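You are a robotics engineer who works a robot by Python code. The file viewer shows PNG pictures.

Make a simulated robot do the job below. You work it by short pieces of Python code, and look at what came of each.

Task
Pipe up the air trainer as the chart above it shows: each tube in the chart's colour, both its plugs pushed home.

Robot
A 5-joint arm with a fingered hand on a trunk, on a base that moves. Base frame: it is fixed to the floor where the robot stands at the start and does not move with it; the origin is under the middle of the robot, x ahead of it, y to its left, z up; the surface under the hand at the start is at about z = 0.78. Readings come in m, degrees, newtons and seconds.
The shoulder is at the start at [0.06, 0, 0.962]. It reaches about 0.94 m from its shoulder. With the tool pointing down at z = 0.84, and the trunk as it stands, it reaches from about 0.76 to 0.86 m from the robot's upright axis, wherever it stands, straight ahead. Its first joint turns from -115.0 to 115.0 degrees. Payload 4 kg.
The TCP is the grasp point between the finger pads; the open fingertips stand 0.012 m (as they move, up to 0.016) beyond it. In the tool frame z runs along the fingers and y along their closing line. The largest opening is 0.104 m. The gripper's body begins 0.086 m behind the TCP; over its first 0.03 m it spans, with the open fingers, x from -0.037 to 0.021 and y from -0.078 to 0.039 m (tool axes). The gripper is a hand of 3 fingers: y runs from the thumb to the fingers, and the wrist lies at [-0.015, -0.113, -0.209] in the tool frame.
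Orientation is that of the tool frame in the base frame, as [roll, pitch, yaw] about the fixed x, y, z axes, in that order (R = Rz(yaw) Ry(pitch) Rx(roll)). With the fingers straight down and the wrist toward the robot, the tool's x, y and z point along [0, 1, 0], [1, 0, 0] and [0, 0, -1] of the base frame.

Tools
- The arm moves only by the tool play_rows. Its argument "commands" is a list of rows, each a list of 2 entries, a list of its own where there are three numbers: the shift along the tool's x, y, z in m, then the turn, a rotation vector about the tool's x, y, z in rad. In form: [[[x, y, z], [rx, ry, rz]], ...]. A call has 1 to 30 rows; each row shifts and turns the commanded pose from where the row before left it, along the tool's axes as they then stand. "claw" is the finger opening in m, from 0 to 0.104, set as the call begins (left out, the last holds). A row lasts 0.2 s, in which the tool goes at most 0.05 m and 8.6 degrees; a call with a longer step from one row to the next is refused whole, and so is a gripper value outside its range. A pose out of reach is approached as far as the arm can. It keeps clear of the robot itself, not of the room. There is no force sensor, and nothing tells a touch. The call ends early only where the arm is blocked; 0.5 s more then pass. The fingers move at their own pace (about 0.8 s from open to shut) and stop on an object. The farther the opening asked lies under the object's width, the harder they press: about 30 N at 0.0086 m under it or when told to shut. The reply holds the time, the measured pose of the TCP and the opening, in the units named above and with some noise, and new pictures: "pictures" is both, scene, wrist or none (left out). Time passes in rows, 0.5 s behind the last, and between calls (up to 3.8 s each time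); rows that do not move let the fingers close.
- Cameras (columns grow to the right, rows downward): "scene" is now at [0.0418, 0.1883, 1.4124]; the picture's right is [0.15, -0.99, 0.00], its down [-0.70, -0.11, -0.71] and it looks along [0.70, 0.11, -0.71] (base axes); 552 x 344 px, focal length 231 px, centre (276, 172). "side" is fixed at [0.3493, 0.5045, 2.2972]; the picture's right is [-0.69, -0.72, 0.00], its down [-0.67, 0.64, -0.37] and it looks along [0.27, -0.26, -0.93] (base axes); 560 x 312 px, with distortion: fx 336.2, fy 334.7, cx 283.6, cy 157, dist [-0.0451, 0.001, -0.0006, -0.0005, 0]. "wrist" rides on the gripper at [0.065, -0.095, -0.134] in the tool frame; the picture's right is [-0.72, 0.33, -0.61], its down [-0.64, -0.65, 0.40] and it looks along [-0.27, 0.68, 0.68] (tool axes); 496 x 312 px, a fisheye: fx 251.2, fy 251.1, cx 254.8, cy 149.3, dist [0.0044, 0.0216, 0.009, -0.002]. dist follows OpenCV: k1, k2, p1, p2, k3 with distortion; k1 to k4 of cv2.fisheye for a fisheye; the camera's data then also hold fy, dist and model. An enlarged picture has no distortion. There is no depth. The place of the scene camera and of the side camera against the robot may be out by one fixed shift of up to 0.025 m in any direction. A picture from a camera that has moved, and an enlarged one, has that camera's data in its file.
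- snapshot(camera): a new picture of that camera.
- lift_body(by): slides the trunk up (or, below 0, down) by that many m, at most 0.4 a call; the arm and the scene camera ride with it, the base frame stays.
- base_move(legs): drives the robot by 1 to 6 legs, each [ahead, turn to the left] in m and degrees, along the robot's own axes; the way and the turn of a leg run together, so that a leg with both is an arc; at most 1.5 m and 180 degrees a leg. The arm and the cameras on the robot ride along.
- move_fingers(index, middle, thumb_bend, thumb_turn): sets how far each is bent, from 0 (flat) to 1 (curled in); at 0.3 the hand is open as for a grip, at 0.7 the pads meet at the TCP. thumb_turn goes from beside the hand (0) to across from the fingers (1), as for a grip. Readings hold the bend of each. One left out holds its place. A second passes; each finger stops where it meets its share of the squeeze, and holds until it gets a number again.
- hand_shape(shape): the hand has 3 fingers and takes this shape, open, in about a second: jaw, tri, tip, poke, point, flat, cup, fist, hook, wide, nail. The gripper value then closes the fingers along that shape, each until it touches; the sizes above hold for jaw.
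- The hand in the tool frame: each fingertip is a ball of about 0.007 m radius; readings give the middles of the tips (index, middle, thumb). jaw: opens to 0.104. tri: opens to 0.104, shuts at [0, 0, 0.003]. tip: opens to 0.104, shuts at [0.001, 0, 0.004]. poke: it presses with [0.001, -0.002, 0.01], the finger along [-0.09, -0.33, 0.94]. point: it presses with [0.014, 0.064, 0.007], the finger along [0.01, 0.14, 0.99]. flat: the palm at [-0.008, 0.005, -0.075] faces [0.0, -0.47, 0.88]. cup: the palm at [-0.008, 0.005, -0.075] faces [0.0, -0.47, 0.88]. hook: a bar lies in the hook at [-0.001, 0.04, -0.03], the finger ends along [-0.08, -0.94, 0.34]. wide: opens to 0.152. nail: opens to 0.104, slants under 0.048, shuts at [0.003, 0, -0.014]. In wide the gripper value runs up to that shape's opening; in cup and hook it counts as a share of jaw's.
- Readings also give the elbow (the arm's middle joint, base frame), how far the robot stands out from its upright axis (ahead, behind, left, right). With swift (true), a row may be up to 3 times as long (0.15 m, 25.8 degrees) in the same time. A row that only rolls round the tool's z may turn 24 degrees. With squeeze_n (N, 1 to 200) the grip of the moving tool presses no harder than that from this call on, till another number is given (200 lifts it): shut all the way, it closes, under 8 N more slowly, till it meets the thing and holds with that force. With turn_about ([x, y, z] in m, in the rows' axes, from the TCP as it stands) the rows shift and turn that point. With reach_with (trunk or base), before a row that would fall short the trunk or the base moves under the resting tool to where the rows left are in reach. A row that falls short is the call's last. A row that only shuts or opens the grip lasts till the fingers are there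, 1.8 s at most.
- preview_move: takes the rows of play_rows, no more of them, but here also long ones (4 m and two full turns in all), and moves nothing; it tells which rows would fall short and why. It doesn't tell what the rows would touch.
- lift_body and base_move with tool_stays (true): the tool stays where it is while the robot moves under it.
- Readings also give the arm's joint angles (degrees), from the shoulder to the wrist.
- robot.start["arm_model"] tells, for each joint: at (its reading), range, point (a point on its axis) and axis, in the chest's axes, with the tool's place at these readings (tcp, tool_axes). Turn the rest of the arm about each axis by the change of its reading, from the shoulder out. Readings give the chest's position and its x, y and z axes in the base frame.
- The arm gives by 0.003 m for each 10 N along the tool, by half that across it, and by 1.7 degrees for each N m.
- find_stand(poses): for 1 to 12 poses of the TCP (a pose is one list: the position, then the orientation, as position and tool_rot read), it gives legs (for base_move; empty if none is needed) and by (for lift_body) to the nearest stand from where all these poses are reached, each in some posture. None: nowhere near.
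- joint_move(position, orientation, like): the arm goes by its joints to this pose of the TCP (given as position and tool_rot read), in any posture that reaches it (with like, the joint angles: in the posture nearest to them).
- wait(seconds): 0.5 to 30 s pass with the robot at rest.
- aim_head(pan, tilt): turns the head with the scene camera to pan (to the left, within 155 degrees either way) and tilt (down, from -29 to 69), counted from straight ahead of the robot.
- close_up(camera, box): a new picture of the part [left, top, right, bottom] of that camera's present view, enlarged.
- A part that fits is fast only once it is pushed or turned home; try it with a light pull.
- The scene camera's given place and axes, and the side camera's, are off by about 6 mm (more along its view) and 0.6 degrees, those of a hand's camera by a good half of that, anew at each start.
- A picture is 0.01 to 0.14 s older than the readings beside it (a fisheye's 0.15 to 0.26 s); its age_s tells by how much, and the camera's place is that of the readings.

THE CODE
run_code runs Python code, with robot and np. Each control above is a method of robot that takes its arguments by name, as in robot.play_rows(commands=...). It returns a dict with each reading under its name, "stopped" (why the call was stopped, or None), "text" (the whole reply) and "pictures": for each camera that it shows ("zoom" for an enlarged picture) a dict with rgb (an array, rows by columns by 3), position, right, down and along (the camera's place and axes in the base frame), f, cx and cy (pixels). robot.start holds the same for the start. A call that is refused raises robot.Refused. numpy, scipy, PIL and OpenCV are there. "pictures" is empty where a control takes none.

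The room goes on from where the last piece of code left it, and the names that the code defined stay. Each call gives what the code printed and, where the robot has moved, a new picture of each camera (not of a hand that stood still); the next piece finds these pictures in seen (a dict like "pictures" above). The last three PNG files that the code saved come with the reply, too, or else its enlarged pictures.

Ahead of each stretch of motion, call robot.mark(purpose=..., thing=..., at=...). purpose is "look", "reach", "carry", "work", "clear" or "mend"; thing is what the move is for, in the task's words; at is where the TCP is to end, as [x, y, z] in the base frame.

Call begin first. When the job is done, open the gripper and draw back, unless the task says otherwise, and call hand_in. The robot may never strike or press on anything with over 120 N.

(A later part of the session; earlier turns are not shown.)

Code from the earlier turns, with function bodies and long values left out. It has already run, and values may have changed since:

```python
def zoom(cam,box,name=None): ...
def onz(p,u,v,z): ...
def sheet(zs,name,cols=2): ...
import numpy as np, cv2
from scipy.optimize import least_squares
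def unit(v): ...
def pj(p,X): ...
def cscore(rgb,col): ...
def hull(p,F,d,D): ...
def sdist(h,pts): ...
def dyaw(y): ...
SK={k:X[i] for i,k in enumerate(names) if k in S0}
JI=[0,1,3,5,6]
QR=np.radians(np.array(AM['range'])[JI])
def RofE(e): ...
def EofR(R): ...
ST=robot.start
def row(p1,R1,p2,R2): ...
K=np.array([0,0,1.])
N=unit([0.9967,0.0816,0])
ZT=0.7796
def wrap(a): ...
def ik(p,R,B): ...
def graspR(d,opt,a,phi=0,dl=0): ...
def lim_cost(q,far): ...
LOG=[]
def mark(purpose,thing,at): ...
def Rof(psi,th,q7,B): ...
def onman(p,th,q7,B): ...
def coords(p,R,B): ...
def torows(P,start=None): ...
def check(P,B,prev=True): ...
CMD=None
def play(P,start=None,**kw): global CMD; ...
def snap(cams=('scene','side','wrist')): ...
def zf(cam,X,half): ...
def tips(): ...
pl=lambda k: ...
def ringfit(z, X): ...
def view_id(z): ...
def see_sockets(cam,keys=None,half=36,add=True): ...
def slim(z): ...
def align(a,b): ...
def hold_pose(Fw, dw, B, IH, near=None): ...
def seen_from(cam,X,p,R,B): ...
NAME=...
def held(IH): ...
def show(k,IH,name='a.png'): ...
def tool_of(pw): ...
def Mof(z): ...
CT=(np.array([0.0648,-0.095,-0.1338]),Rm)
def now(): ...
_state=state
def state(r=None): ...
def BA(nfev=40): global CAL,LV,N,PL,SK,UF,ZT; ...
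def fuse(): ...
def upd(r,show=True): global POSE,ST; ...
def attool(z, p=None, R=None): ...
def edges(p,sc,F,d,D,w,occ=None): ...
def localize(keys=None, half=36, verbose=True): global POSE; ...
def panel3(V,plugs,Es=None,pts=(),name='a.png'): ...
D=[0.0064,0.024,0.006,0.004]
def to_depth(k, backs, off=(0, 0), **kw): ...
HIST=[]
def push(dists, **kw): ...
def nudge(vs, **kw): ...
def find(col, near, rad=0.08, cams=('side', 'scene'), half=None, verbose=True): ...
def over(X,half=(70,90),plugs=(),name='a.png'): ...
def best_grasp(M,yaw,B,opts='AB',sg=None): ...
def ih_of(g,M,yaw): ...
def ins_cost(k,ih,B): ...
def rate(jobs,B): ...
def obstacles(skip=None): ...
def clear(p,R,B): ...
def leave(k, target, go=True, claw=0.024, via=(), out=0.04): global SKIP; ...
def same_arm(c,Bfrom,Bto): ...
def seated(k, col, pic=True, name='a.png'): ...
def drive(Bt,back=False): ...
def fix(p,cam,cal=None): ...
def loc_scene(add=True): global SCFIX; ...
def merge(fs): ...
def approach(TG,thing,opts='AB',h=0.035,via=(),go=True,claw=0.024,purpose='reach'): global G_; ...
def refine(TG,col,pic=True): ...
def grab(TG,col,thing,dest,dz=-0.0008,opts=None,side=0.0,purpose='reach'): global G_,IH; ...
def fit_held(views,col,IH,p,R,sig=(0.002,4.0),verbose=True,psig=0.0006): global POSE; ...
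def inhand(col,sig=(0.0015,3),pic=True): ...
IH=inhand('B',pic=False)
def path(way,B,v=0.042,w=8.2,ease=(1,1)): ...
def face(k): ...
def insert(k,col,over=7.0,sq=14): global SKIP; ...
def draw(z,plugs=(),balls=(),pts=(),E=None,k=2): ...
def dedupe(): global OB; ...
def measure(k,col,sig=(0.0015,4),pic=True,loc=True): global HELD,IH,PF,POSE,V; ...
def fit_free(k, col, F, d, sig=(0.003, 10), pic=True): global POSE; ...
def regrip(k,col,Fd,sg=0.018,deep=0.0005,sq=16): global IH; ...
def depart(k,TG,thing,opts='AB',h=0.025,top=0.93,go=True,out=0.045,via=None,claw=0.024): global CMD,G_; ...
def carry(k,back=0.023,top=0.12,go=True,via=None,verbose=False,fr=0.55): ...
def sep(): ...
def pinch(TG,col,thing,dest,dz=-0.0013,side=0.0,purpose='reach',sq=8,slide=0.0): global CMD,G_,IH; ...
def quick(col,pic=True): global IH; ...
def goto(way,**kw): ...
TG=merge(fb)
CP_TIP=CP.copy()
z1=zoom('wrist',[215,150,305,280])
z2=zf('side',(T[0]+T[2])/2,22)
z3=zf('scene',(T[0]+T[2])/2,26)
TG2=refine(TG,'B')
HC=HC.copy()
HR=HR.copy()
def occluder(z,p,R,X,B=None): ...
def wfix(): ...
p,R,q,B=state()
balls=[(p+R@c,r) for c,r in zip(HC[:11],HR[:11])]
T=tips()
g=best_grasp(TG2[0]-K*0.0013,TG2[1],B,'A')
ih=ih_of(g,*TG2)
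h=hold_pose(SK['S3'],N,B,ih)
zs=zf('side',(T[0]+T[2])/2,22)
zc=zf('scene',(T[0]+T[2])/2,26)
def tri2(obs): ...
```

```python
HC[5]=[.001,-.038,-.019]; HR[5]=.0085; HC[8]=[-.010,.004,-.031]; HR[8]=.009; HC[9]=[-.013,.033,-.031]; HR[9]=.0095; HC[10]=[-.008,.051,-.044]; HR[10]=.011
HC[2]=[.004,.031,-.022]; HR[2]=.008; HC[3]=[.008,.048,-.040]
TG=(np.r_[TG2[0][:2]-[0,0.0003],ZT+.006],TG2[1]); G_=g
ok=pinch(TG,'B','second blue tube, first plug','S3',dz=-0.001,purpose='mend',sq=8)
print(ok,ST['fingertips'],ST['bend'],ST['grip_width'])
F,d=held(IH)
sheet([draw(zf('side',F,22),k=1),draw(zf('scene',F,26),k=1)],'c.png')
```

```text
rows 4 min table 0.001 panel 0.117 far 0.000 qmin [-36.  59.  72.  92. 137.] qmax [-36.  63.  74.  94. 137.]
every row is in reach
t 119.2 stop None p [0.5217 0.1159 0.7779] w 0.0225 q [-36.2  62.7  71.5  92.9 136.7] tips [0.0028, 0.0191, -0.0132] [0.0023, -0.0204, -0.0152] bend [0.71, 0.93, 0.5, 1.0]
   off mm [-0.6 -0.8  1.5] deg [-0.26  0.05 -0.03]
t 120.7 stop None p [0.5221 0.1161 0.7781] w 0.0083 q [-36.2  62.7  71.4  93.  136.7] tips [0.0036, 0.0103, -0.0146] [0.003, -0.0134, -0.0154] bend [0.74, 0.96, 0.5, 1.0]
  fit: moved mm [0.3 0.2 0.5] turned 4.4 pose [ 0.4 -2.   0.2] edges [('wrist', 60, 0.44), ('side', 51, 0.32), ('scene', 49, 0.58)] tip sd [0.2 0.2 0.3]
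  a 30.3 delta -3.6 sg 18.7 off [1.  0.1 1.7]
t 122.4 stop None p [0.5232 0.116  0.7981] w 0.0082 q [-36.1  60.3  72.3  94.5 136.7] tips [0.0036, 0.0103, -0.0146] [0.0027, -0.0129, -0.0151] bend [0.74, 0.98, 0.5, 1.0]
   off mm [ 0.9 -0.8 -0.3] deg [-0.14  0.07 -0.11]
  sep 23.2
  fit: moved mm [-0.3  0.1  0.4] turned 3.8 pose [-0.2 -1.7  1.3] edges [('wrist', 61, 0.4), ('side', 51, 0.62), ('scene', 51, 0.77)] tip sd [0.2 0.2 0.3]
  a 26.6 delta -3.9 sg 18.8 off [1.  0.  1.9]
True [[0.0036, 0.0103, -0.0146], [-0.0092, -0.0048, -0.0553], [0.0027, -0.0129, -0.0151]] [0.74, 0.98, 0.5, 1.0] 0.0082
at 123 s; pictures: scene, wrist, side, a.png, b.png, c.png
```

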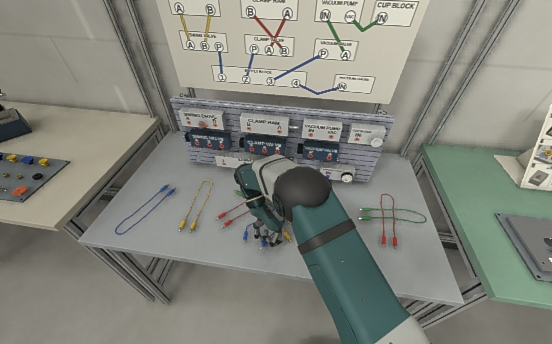

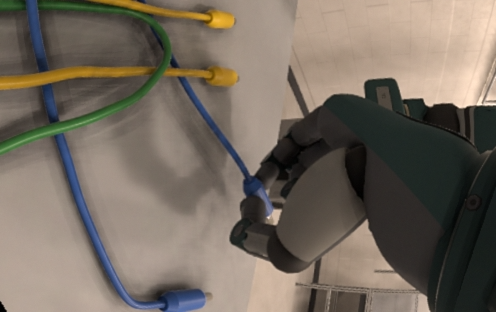

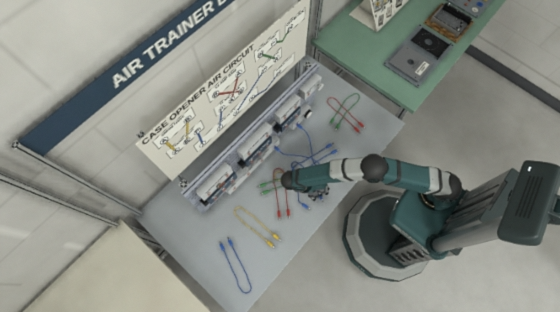

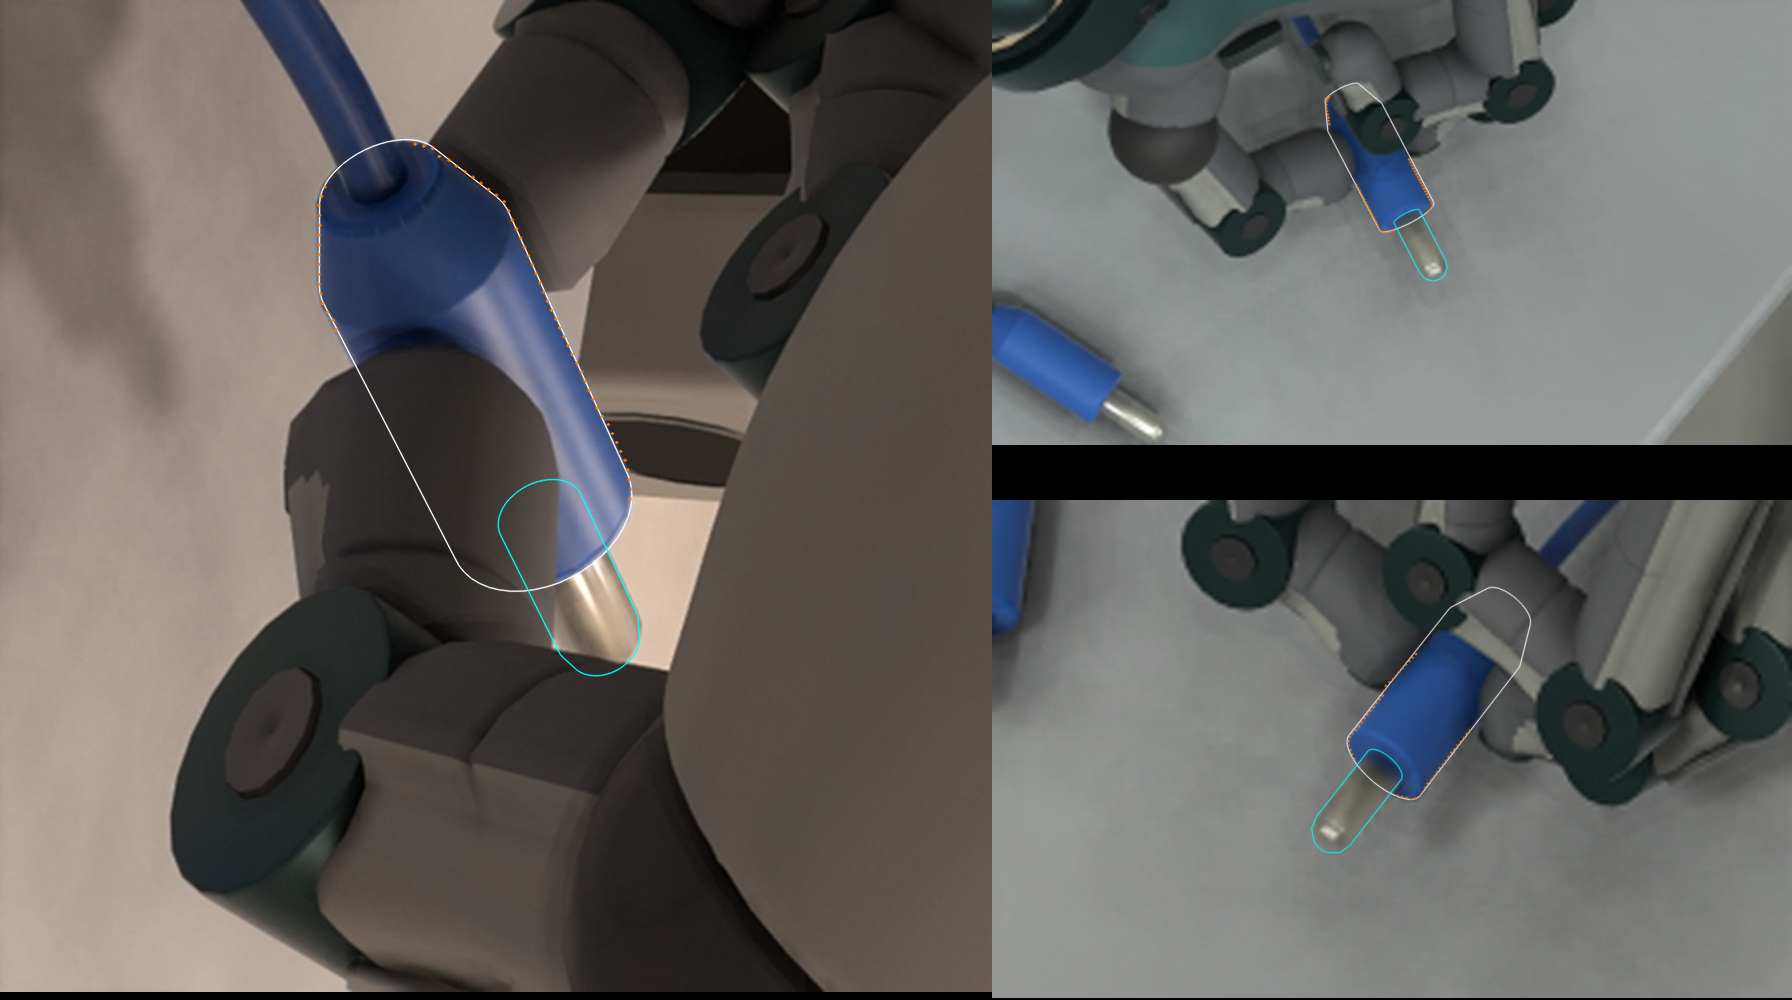

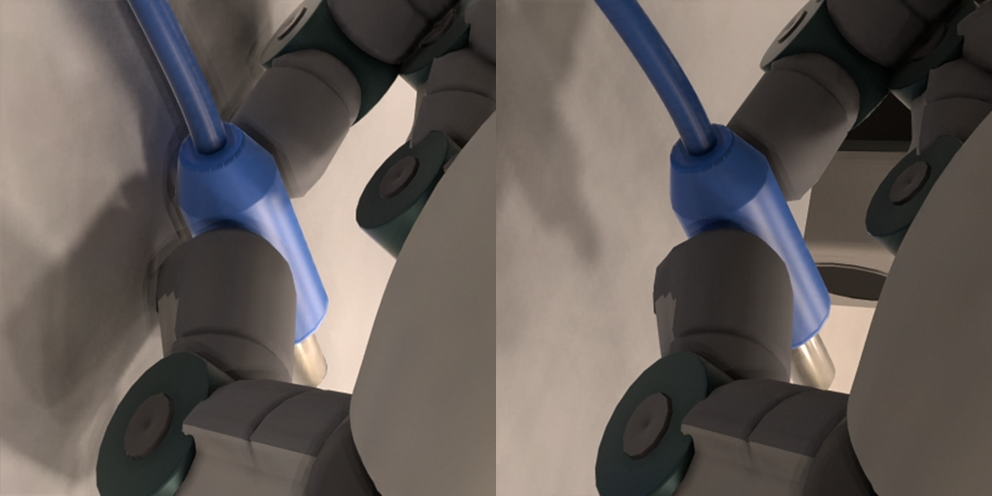

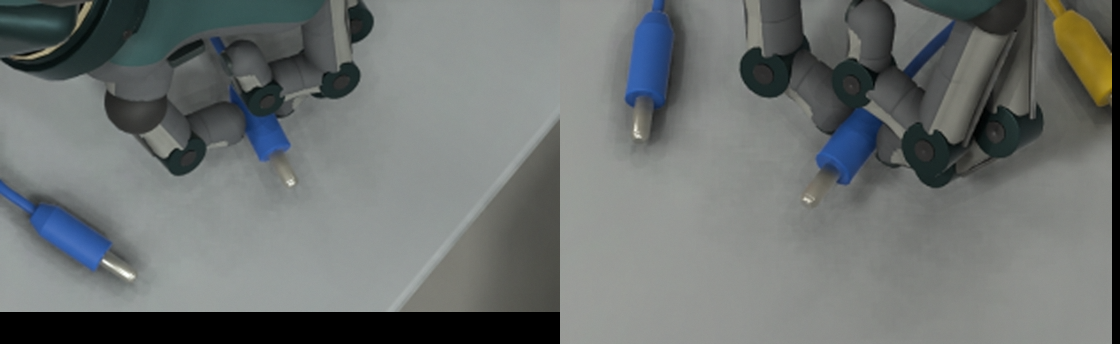

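```python
ih=inhand('B',pic=False)
for l in LOG[-45:]:
    t=np.array(l['fingertips']); print(l['clock'],l['shape'] if 'shape' in l else '',np.round(l['position'],3),np.array(l['joint angles'])[JI],l['grip_width'],(t[0]*1000).round(1),(t[2]*1000).round(1))
print(len(HIST))
sheet([{'rgb':cv2.resize(h['rgb'],(330,330))} for h in HIST[-24:]],'a.png',6)
```

```text
fit: moved mm [-0.1 -0.  -0. ] turned 0.5 pose [ 0.  -0.1 -0. ] edges [('wrist', 60, 0.4), ('side', 50, 0.48), ('scene', 56, 0.7)] tip sd [0.2 0.2 0.3]
  a 26.2 delta -4.2 sg 18.8 off [ 0.9 -0.   1.9]
27.5 tip [ 0.842 -0.05   0.846] [   0.8   72.2   19.2   65.7 -117.5] 0.0012 [6.2 9.5 6.3] [ 4.3 -9.3  2.7]
28.4 tip [ 0.837 -0.05   0.843] [   1.    65.1   33.    58.2 -117.9] 0.0007 [ 4.6 10.4  5.6] [ 0.3 -9.7  3.2]
32.7 tip [ 0.394 -0.052  0.871] [   2.5   34.1   95.8  102.5 -126.9] 0.0254 [ 0.3 18.7  4. ] [  0.1 -20.4   3.7]
34.5 tip [ 0.394 -0.052  0.971] [   2.5   34.1   95.8  102.5 -126.8] 0.0254 [ 0.3 18.7  4. ] [  0.1 -20.4   3.7]
41.6 tip [ 0.527 -0.214  0.971] [   2.5   34.1   95.7  102.6 -126.9] 0.0254 [ 0.3 18.7  4. ] [  0.1 -20.4   3.7]
43.5 tip [ 0.529 -0.214  0.827] [   2.5   50.3   95.    86.8 -127.3] 0.0254 [ 0.3 18.7  4. ] [  0.1 -20.4   3.7]
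44.6 tip [ 0.53  -0.213  0.792] [   2.4   55.    93.1   83.6 -127.2] 0.026 [ 1.7 19.8  4.3] [  0.5 -19.4   3.2]
45.7 tip [ 0.531 -0.214  0.792] [   2.4   55.    93.    83.8 -127.2] 0.0008 [ 0.7 10.9  5.6] [  2.4 -13.2   3.9]
46.9 tip [ 0.532 -0.214  0.813] [   2.5   52.    94.4   85.2 -127.3] 0.0052 [1.5 9.6 4.4] [  1.3 -13.    3.1]
53.4 tip [0.693 0.034 0.91 ] [-16.3  24.8 111.2  25.3 110. ] 0.0067 [ 1.5 10.5  4.5] [  1.9 -12.    2.9]
55.3 tip [0.798 0.099 0.842] [-19.7  45.3  93.5  12.7 142.7] 0.0071 [ 1.5 10.3  4.1] [  1.4 -13.2   3. ]
56.2 tip [0.803 0.094 0.84 ] [-19.3  45.7  94.7   9.  144.5] 0.0077 [ 1.5 10.3  4.1] [  0.6 -12.1   1.9]
57.4 tip [0.813 0.095 0.84 ] [-19.1  46.7  92.8   9.3 145. ] 0.001 [1.2 4.5 3.7] [ 0.9 -9.2  3.3]
59.1 tip [0.829 0.098 0.84 ] [-18.8  48.5  89.   11.3 144.7] 0.0 [2.3 4.8 4.3] [-1.7 -6.5  2.8]
62.2 tip [0.8   0.115 0.811] [-18.6  51.1  99.3 -23.9  57.3] 0.0227 [ 1.  17.6  4.8] [ -0.3 -20.2   2.8]
63.5 tip [0.798 0.113 0.79 ] [-18.4  53.9  98.7 -26.4  57.4] 0.0246 [ 1.  17.6  4.8] [  0.9 -19.5   2.9]
64.6 tip [0.798 0.111 0.792] [-18.3  53.9  98.7 -26.6  57.3] 0.0061 [ 1.  10.7  4.9] [  1.9 -11.7   2.9]
67.8 tip [0.799 0.098 0.833] [-19.4  46.8 102.7 -12.9 137.8] 0.0049 [ 1.  10.7  4.9] [  0.9 -11.4   2.8]
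68.7 tip [0.803 0.096 0.84 ] [-19.4  46.4 102.8 -13.2 143.2] 0.0049 [ 1.  10.7  4.9] [  0.9 -11.4   2.8]
69.9 tip [0.808 0.098 0.838] [-19.4  47.2 101.4 -12.6 143.2] 0.0049 [ 1.  10.7  4.9] [  0.9 -11.4   2.8]
70.8 tip [0.81  0.097 0.839] [-19.2  47.2 101.1 -12.3 143.1] 0.005 [ 1.  10.7  4.9] [  1.3 -11.6   3.5]
71.8 tip [0.811 0.097 0.838] [-19.2  47.4 100.6 -11.6 143.1] 0.0043 [ 3.3 10.4  4.7] [ 0.7 -9.5  1.8]
73.1 tip [0.813 0.098 0.839] [-19.2  47.5 100.2 -11.7 143. ] 0.0218 [ 0.9 16.4  3.7] [ -0.1 -17.4   1.4]
73.7 tip [0.808 0.1   0.836] [-19.6  47.7 101.  -12.6 143.3] 0.0218 [ 0.9 16.4  3.7] [ -0.1 -17.4   1.4]
75.0 tip [0.808 0.101 0.834] [-19.6  47.7 101.1 -12.4 143.3] 0.0122 [4.7 9.7 4. ] [  0.7 -12.2   2.5]
76.6 tip [0.817 0.101 0.835] [-19.2  48.7  98.5 -10.8 143. ] 0.0114 [1.1 8.1 3.1] [  0.7 -12.2   2.5]
77.4 tip [0.822 0.101 0.836] [-19.   49.1  97.4 -10.  142.7] 0.0114 [1.5 8.6 2.3] [  0.3 -10.9   1.9]
77.8 tip [0.824 0.101 0.837] [-19.   49.2  97.2  -9.9 142.7] 0.0114 [1.  7.5 3.1] [  0.3 -11.6   2.2]
78.8 tip [0.82  0.103 0.837] [-19.3  48.6  98.4 -10.9 143. ] 0.0114 [0.9 8.9 2.4] [  3.2 -11.1   2.5]
80.9 tip [0.751 0.079 0.882] [-19.9  34.7 112.7  -6.4 142.7] 0.0233 [-0.5 18.3  4.6] [ -0.2 -19.8   2.8]
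83.9 tip [0.563 0.143 0.816] [-35.4  67.5  54.2 105.3 135.1] 0.0232 [-0.5 18.3  4.6] [ -0.2 -19.8   2.8]
84.9 tip [0.567 0.145 0.792] [-35.1  72.1  49.6 105.8 134.7] 0.0237 [-1.1 20.1  4.3] [ -1.  -19.    3.2]
86.0 tip [0.566 0.146 0.792] [-35.3  72.3  49.2 106.6 135.1] 0.0 [ 0.5 13.8  6. ] [  0.1 -10.2   3.1]
92.6 tip [0.748 0.188 0.857] [-31.8  48.8  77.7  26.4 -76.6] 0.0 [1.3 3.1 5. ] [-1.3 -8.7  4.5]
93.7 tip [0.792 0.192 0.844] [-30.1  56.6  64.9  31.8 -79.6] 0.0 [1.3 3.1 5. ] [-1.3 -8.7  4.5]
104.2 tip [0.546 0.185 0.81 ] [-39.9  72.   46.  109.1 134.5] 0.0222 [ 0.5 19.1  4.4] [  0.8 -19.8   3.2]
105.3 tip [0.548 0.185 0.792] [-39.9  75.3  42.8 109.  134.4] 0.0227 [ 0.5 19.1  4.4] [  0.8 -19.8   3.2]
106.6 tip [0.549 0.185 0.793] [-39.9  75.4  42.7 109.3 134.5] 0.0085 [ 1.1 12.1  3.4] [  0.4 -10.4   2.7]
109.0 tip [0.549 0.185 0.811] [-39.9  72.6  44.6 109.9 134.4] 0.0072 [ 0.7 11.2  4. ] [  0.9 -11.6   3.1]
112.6 tip [0.624 0.178 0.865] [-32.3  56.7  60.   75.2  30.5] 0.0089 [ 0.7 11.2  4. ] [  0.4 -11.1   2.1]
114.1 nail [0.624 0.178 0.865] [-32.3  56.7  60.1  75.2  30.5] 0.0954 [ 0.2 55.2  2.8] [  0.  -56.9   2.5]
118.0 nail [0.521 0.114 0.813] [-36.3  58.1  73.8  95.  136.6] 0.0225 [  2.8  19.1 -13.2] [  2.3 -19.8 -13.5]
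119.2 nail [0.522 0.116 0.778] [-36.2  62.7  71.5  92.9 136.7] 0.0225 [  2.8  19.1 -13.2] [  2.3 -20.4 -15.2]
120.7 nail [0.522 0.116 0.778] [-36.2  62.7  71.4  93.  136.7] 0.0083 [  3.6  10.3 -14.6] [  3.  -13.4 -15.4]
122.4 nail [0.523 0.116 0.798] [-36.1  60.3  72.3  94.5 136.7] 0.0082 [  3.6  10.3 -14.6] [  2.7 -12.9 -15.1]
25
at 123 s; pictures: a.png
```

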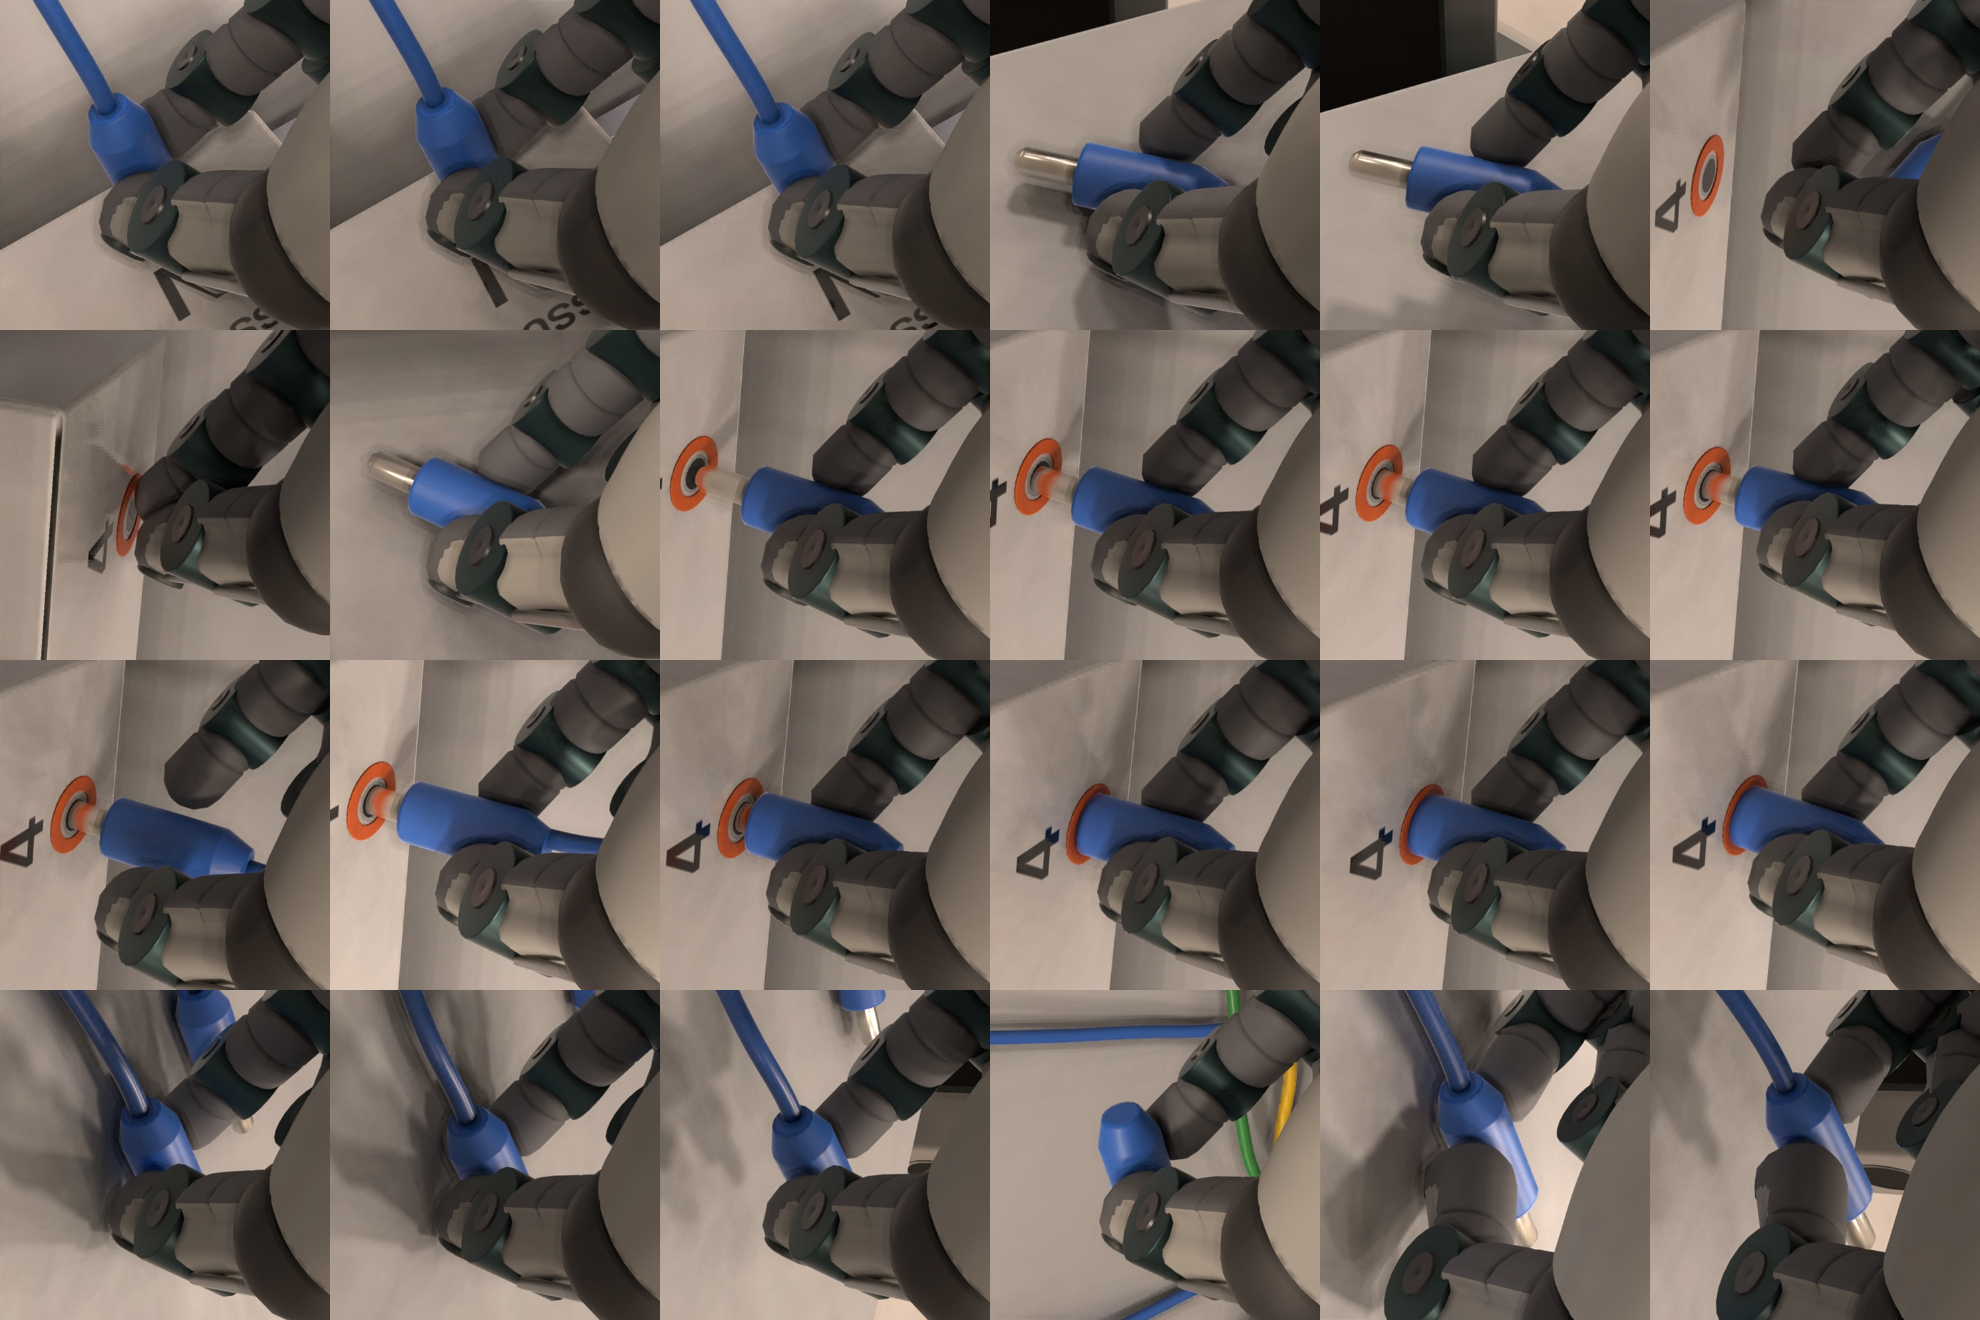

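```python
def rel(z):
    raw=dict(z['raw']); raw['position']=CT[0]; raw['right'],raw['down'],raw['along']=CT[1].T
    return raw
out=[]
for i,tp in((-6,None),(-5,None),(-4,None),(-3,None)):
    h=HIST[i]; l=[l for l in LOG if l['clock'] in(106.6,109.0,112.6)]
    l={-6:l[0],-5:l[0],-4:l[1],-3:l[2]}[i]
    p_,R_,q_,B_=_state(l); z=fix(h['raw'],'wrist'); sc=cscore(z['rgb'],'B'); tp=np.array(l['fingertips']); mid=(tp[0]+tp[2])/2
    best=None
    for a0,d0 in((30,0),(50,0),(30,20),(30,-20),(10,0)):
        def mk(x):
            d=np.array([-np.cos(x[3])*np.cos(x[4]),np.sin(x[4]),np.sin(x[3])*np.cos(x[4])]); return p_+R_@(mid+x[:3]+d*0.016),R_@d
        x=np.r_[0.001,0,0.002,np.radians([a0,d0])]
        C_=p_+np.array([tp[2],tp[2]+[0.0,-0.008,-0.008],tp[2]+[0.0,-0.013,-0.014]])@R_.T; r_=np.array([.0088,.0105,.0125]); o=z['position']
        def ok(qq):
            d=((qq[:,0]-z['cx'])/z['f'])[:,None]*z['right']+((qq[:,1]-z['cy'])/z['f'])[:,None]*z['down']+z['along']; d/=np.linalg.norm(d,axis=1)[:,None]
            return (np.linalg.norm(np.cross((C_-o)[None],d[:,None]),axis=2)-r_).min(1)>0
        for w in(.005,.004,.003,.002,.001):
            E=edges(z,sc,*mk(x),D,w*z['f']/0.175,ok)
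            if len(E)<8: break
            def f(x):
                e=sdist(hull(z,*mk(x),D),E)+.3; return np.r_[x[1]/0.0008,x[0]/.004,x[2]/.004,np.sign(e)*np.sqrt(np.log1p(e*e))*.4]
            s=least_squares(f,x,x_scale=[.001]*3+[.03]*2); x=s.x
        else:
            sco=(abs(sdist(hull(z,*mk(x),D),E))<1).sum()
            if best is None or sco>best[0]: best=(sco,x,mk(x))
    print(i,best[0],(best[1][:3]*1000).round(1),np.degrees(best[1][3:]).round(1),'world d',best[2][1].round(2))
    out.append(draw(z,plugs=[best[2]],k=1))
sheet(out,'a.png',4)
```

```text
Traceback (most recent call last):
  File "code83", line 27, in <module>
    print(i,best[0],(best[1][:3]*1000).round(1),np.degrees(best[1][3:]).round(1),'world d',best[2][1].round(2))
            ~~~~^^^
TypeError: 'NoneType' object is not subscriptable
at 123 s; pictures: none, as the robot has not moved
```

```python
out=[]
for i,ck in((-5,106.6),(-4,109.0),(-3,112.6)):
    h=HIST[i]; l=[l for l in LOG if l['clock']==ck][0]
    p_,R_=np.zeros(3),np.eye(3); z=attool(h,p_,R_); sc=cscore(z['rgb'],'B'); tp=np.array(l['fingertips']); mid=(tp[0]+tp[2])/2
    Rw=_state(l)[1]
    best=None
    for a0,d0 in((30,0),(50,0),(30,20),(30,-20),(10,0)):
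        def mk(x):
            d=np.array([-np.cos(x[3])*np.cos(x[4]),np.sin(x[4]),np.sin(x[3])*np.cos(x[4])]); return p_+R_@(mid+x[:3]+d*0.016),R_@d
        x=np.r_[0.001,0,0.002,np.radians([a0,d0])]
        C_=p_+np.array([tp[2],tp[2]+[0.0,-0.008,-0.008],tp[2]+[0.0,-0.013,-0.014]])@R_.T; r_=np.array([.0088,.0105,.0125]); o=z['position']
        def ok(qq):
            d=((qq[:,0]-z['cx'])/z['f'])[:,None]*z['right']+((qq[:,1]-z['cy'])/z['f'])[:,None]*z['down']+z['along']; d/=np.linalg.norm(d,axis=1)[:,None]
            return (np.linalg.norm(np.cross((C_-o)[None],d[:,None]),axis=2)-r_).min(1)>0
        for w in(.005,.004,.003,.002,.001):
            E=edges(z,sc,*mk(x),D,w*z['f']/0.175,ok)
            if len(E)<8: break
            def f(x):
                e=sdist(hull(z,*mk(x),D),E)+.3; return np.r_[x[1]/0.0008,x[0]/.004,x[2]/.004,np.sign(e)*np.sqrt(np.log1p(e*e))*.4]
            s=least_squares(f,x,x_scale=[.001]*3+[.03]*2); x=s.x
        else:
            sco=(abs(sdist(hull(z,*mk(x),D),E))<1).sum()
            if best is None or sco>best[0]: best=(sco,x,mk(x))
    if best: print(i,best[0],(best[1][:3]*1000).round(1),np.degrees(best[1][3:]).round(1),'world d',(Rw@best[2][1]).round(2),'tool axes z-comp',Rw[2].round(2))
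    out.append(draw(z,plugs=[best[2]] if best else [mk(np.r_[0.001,0,0.002,.5,0])],k=1))
sheet(out,'a.png',3)
```

```text
-5 38 [ 1.  -0.3  2.2] [35.6  3.6] world d [-0.99  0.12 -0.07] tool axes z-comp [-0.52  0.   -0.85]
-4 38 [ 1.9 -0.2  1.5] [35.7  4.6] world d [-0.99  0.1  -0.07] tool axes z-comp [-0.53  0.   -0.85]
-3 42 [1.4 0.  5.3] [ 32.2 -10.2] world d [-0.39 -0.91 -0.14] tool axes z-comp [-0.1  -0.73 -0.67]
at 123 s; pictures: a.png
```

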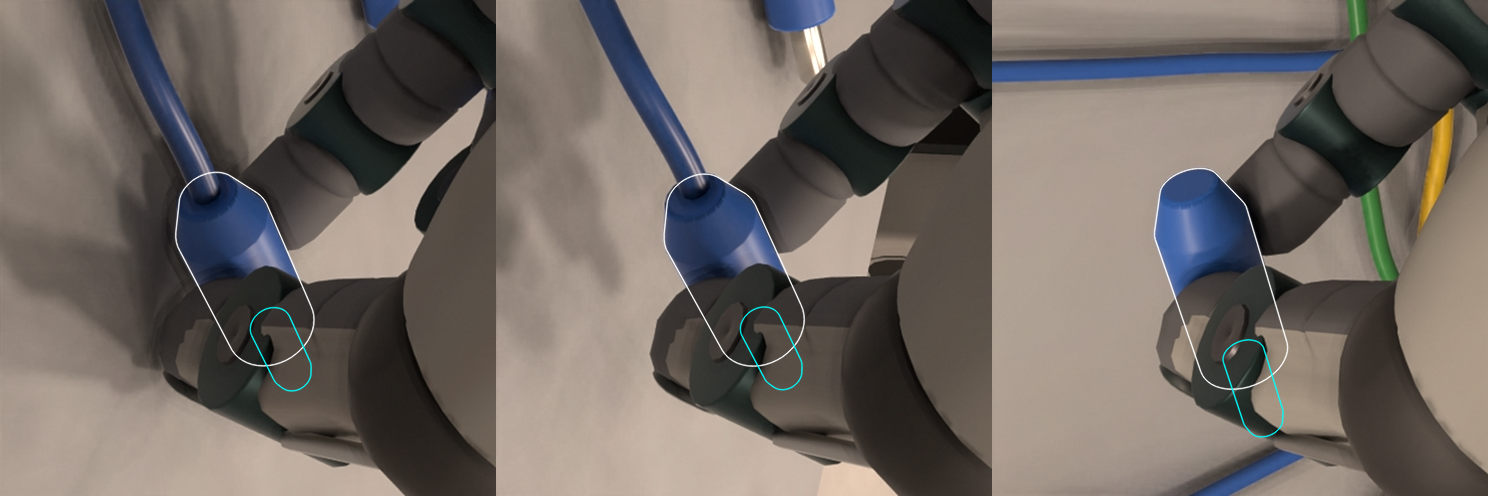

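```python
IH=ih; p,R,q,B=state(); c0=coords(*CMD,B); d=dyaw(np.radians(152))
P=path([c0,c0+np.r_[d*0.035+K*0.004,0,0]],B,v=0.012); check(P,B)
mark('carry','plug to socket '+NAME['S3'],SK['S3']-N*.018)
play([CMD]+P,start=CMD,claw=0.0,squeeze_n=14); wfix(); print('sep',sep())
IH=inhand('B',pic=False); sheet(HIST[-2:],'b.png')
sheet([draw(zf('side',np.array([0.62,0.08,0.79]),60),k=2)],'a.png',1)
```

```text
rows 5 min table 0.024 panel 0.128 far 0.000 qmin [-40.  58.  74.  92. 137.] qmax [-37.  60.  76.  94. 137.]
every row is in reach
t 124.3 stop None p [0.4905 0.1321 0.8031] w 0.0073 q [-40.5  58.1  76.   93.1 136.8] tips [0.0036, 0.0095, -0.0134] [0.0027, -0.0129, -0.0151] bend [0.74, 1.0, 0.5, 1.0]
   off mm [-0.9 -1.   0.7] deg [-0.32  0.01 -0.07]
sep 22.482437590261426
  fit: moved mm [ 0.4 -0.2 -0.1] turned 0.8 pose [ 0.4 -1.7  0.7] edges [('wrist', 61, 0.34), ('side', 46, 0.61), ('scene', 48, 0.7)] tip sd [0.2 0.2 0.3]
  a 25.5 delta -4.5 sg 18.1 off [0.7 0.1 1.5]
at 124 s; pictures: scene, wrist, side, b.png, a.png
```

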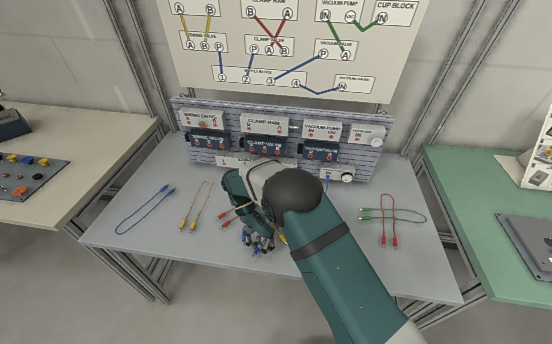

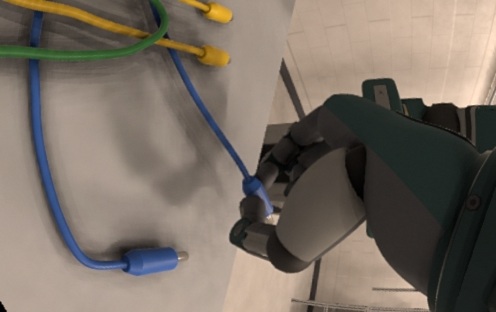

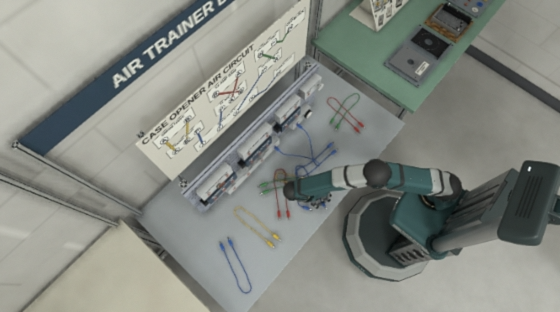

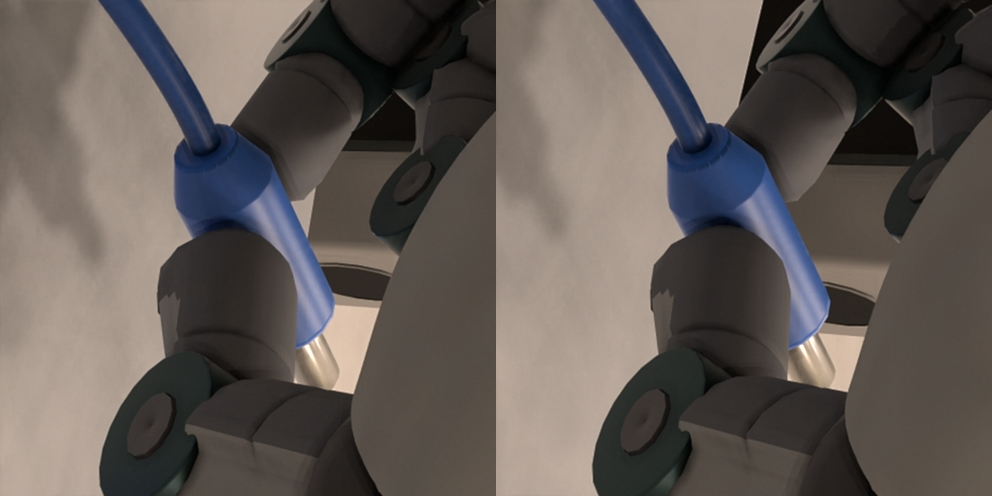

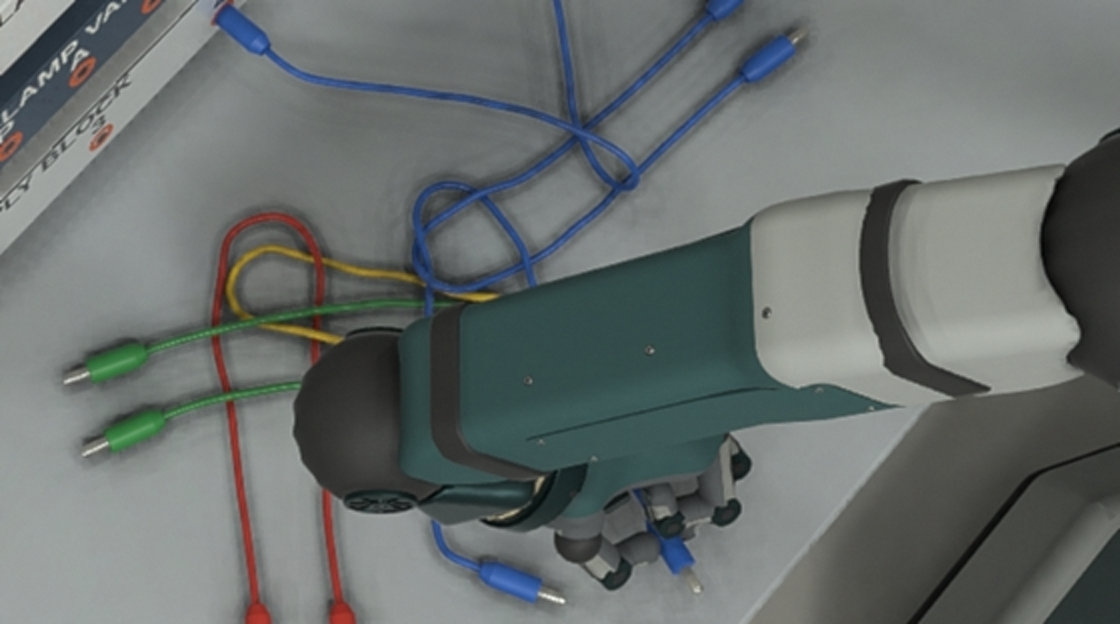

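```python
z=zf('side',np.array([0.62,0.08,0.79]),60)
for n,u,v in(('apex B2',450,185),('B3 apex',420,270),('S loop',630,175)): print(n,onz(z,u/2,v/2,ZT+.004))
p,R,q,B=state(); c0=coords(*CMD,B); print(np.degrees(c0[3:]),np.degrees(QR).round(0).tolist())
W=lambda w:np.r_[w[:3],np.radians(w[3:])]
way=[c0]+[W(w) for w in([0.475,0.085,0.812,220,105],[0.50,-0.005,0.824,200,55],[0.575,-0.05,0.84,182,-8])]
P=path(way,B); check(P,B)
def show(P,B,anchor=None,st=2):
    for p_,R_ in P[::st]+[P[-1]]:
        d=R_@IH[1]; tail=p_+R_@IH[0]-d*.03; s=''
        if anchor is not None: v=tail-anchor; s='len %.3f dir %.0f/%.0f'%(np.linalg.norm(v),np.degrees(np.arctan2(v[1],v[0])),np.degrees(np.arcsin(unit(v)[2])))
        c=clear(p_,R_,B); print(p_.round(3),np.degrees(c[2]).round(0),np.round(c[:2],3),'head %.0f pitch %.0f'%(np.degrees(np.arctan2(d[1],d[0])),np.degrees(np.arcsin(d[2]))),s)
show(P,B,np.array([0.62,0.06,0.785]))
```

```text
apex B2 [0.7061 0.07   0.786 ]
B3 apex [0.6841 0.1134 0.786 ]
S loop [ 0.6459 -0.0004  0.786 ]
[226.876  136.5645] [[-112.0, 112.0], [-18.0, 155.0], [2.0, 147.0], [-115.0, 115.0], [-172.0, 172.0]]
rows 18 min table 0.018 panel 0.153 far 0.000 qmin [-40.  31.  79.  39.  -8.] qmax [-14.  57. 115.  91. 133.]
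every row is in reach
[0.488 0.128 0.804] [-40.  57.  79.  91. 133.] [0.029 0.168] head 167 pitch 7 len 0.130 dir 150/12
[0.477 0.102 0.809] [-37.  51.  88.  83. 116.] [0.027 0.173] head 178 pitch 14 len 0.130 dir 161/13
[0.476 0.072 0.814] [-33.  46.  97.  75.  98.] [0.024 0.177] head -169 pitch 17 len 0.127 dir 173/15
[0.484 0.034 0.818] [-27.  40. 106.  64.  79.] [0.018 0.186] head -157 pitch 12 len 0.122 dir -170/18
[0.496 0.002 0.823] [-21.  35. 112.  55.  60.] [0.018 0.207] head -144 pitch 4 len 0.123 dir -154/21
[ 0.51  -0.018  0.827] [-18.  33. 114.  49.  43.] [0.023 0.196] head -131 pitch -3 len 0.125 dir -144/24
[ 0.529 -0.033  0.831] [-15.  32. 115.  44.  25.] [0.03  0.179] head -116 pitch -10 len 0.125 dir -135/28
[ 0.551 -0.044  0.836] [-14.  31. 113.  41.   9.] [0.039 0.165] head -101 pitch -14 len 0.124 dir -125/31
[ 0.571 -0.049  0.839] [-14.  31. 112.  40.  -5.] [0.046 0.156] head -87 pitch -17 len 0.123 dir -116/34
[ 0.575 -0.05   0.84 ] [-14.  31. 111.  39.  -8.] [0.048 0.153] head -84 pitch -17 len 0.123 dir -114/34
at 124 s; pictures: scene, wrist, side, 892_zoom.png
```

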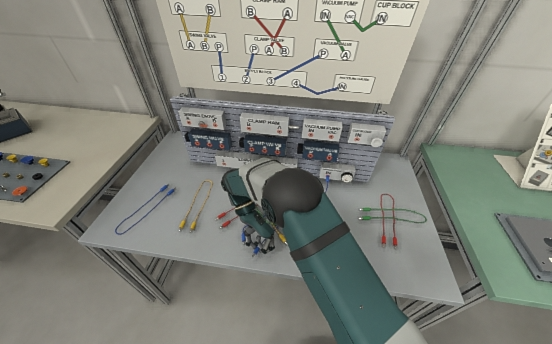

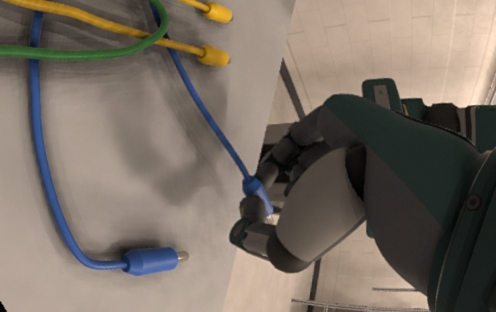

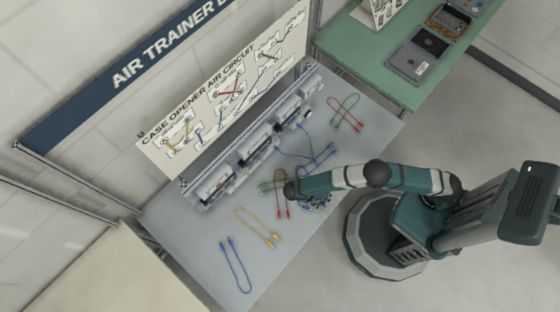

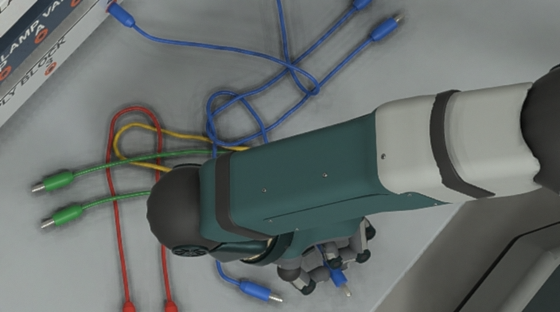

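```python
way=[c0]+[W(w) for w in([0.478,0.085,0.812,220,117],[0.505,-0.005,0.824,202,68],[0.585,-0.04,0.836,184,5])]
P=path(way,B); 
if check(P,B): play(P,start=CMD)
quick('B')
sheet([draw(zf('side',np.array([0.64,0.03,0.79]),60),k=2)],'a.png',1)
```

```text
rows 17 min table 0.022 panel 0.137 far 0.000 qmin [-40.  33.  81.  42.   5.] qmax [-13.  55. 113.  89. 133.]
every row is in reach
t 128.1 stop None p [ 0.5843 -0.0403  0.8353] w 0.0067 q [-13.6  34.  107.5  42.6   5.2] tips [0.0031, 0.0105, -0.0133] [0.0027, -0.0129, -0.0151] bend [0.74, 1.0, 0.5, 1.0]
   off mm [-0.7 -0.3 -0.7] deg [-0.06  0.1   0.03]
  sep 23.5
  fit: moved mm [-0.2  0.3  1.3] turned 3.2 pose [0. 0. 0.] edges [('wrist', 61, 0.38)] tip sd [0.7 0.8 1.4]
  a 22.3 delta -3.9 sg 18.5 off [ 1.1 -0.1  2.6]
at 128 s; pictures: scene, wrist, side, b.png, c.png, a.png
```

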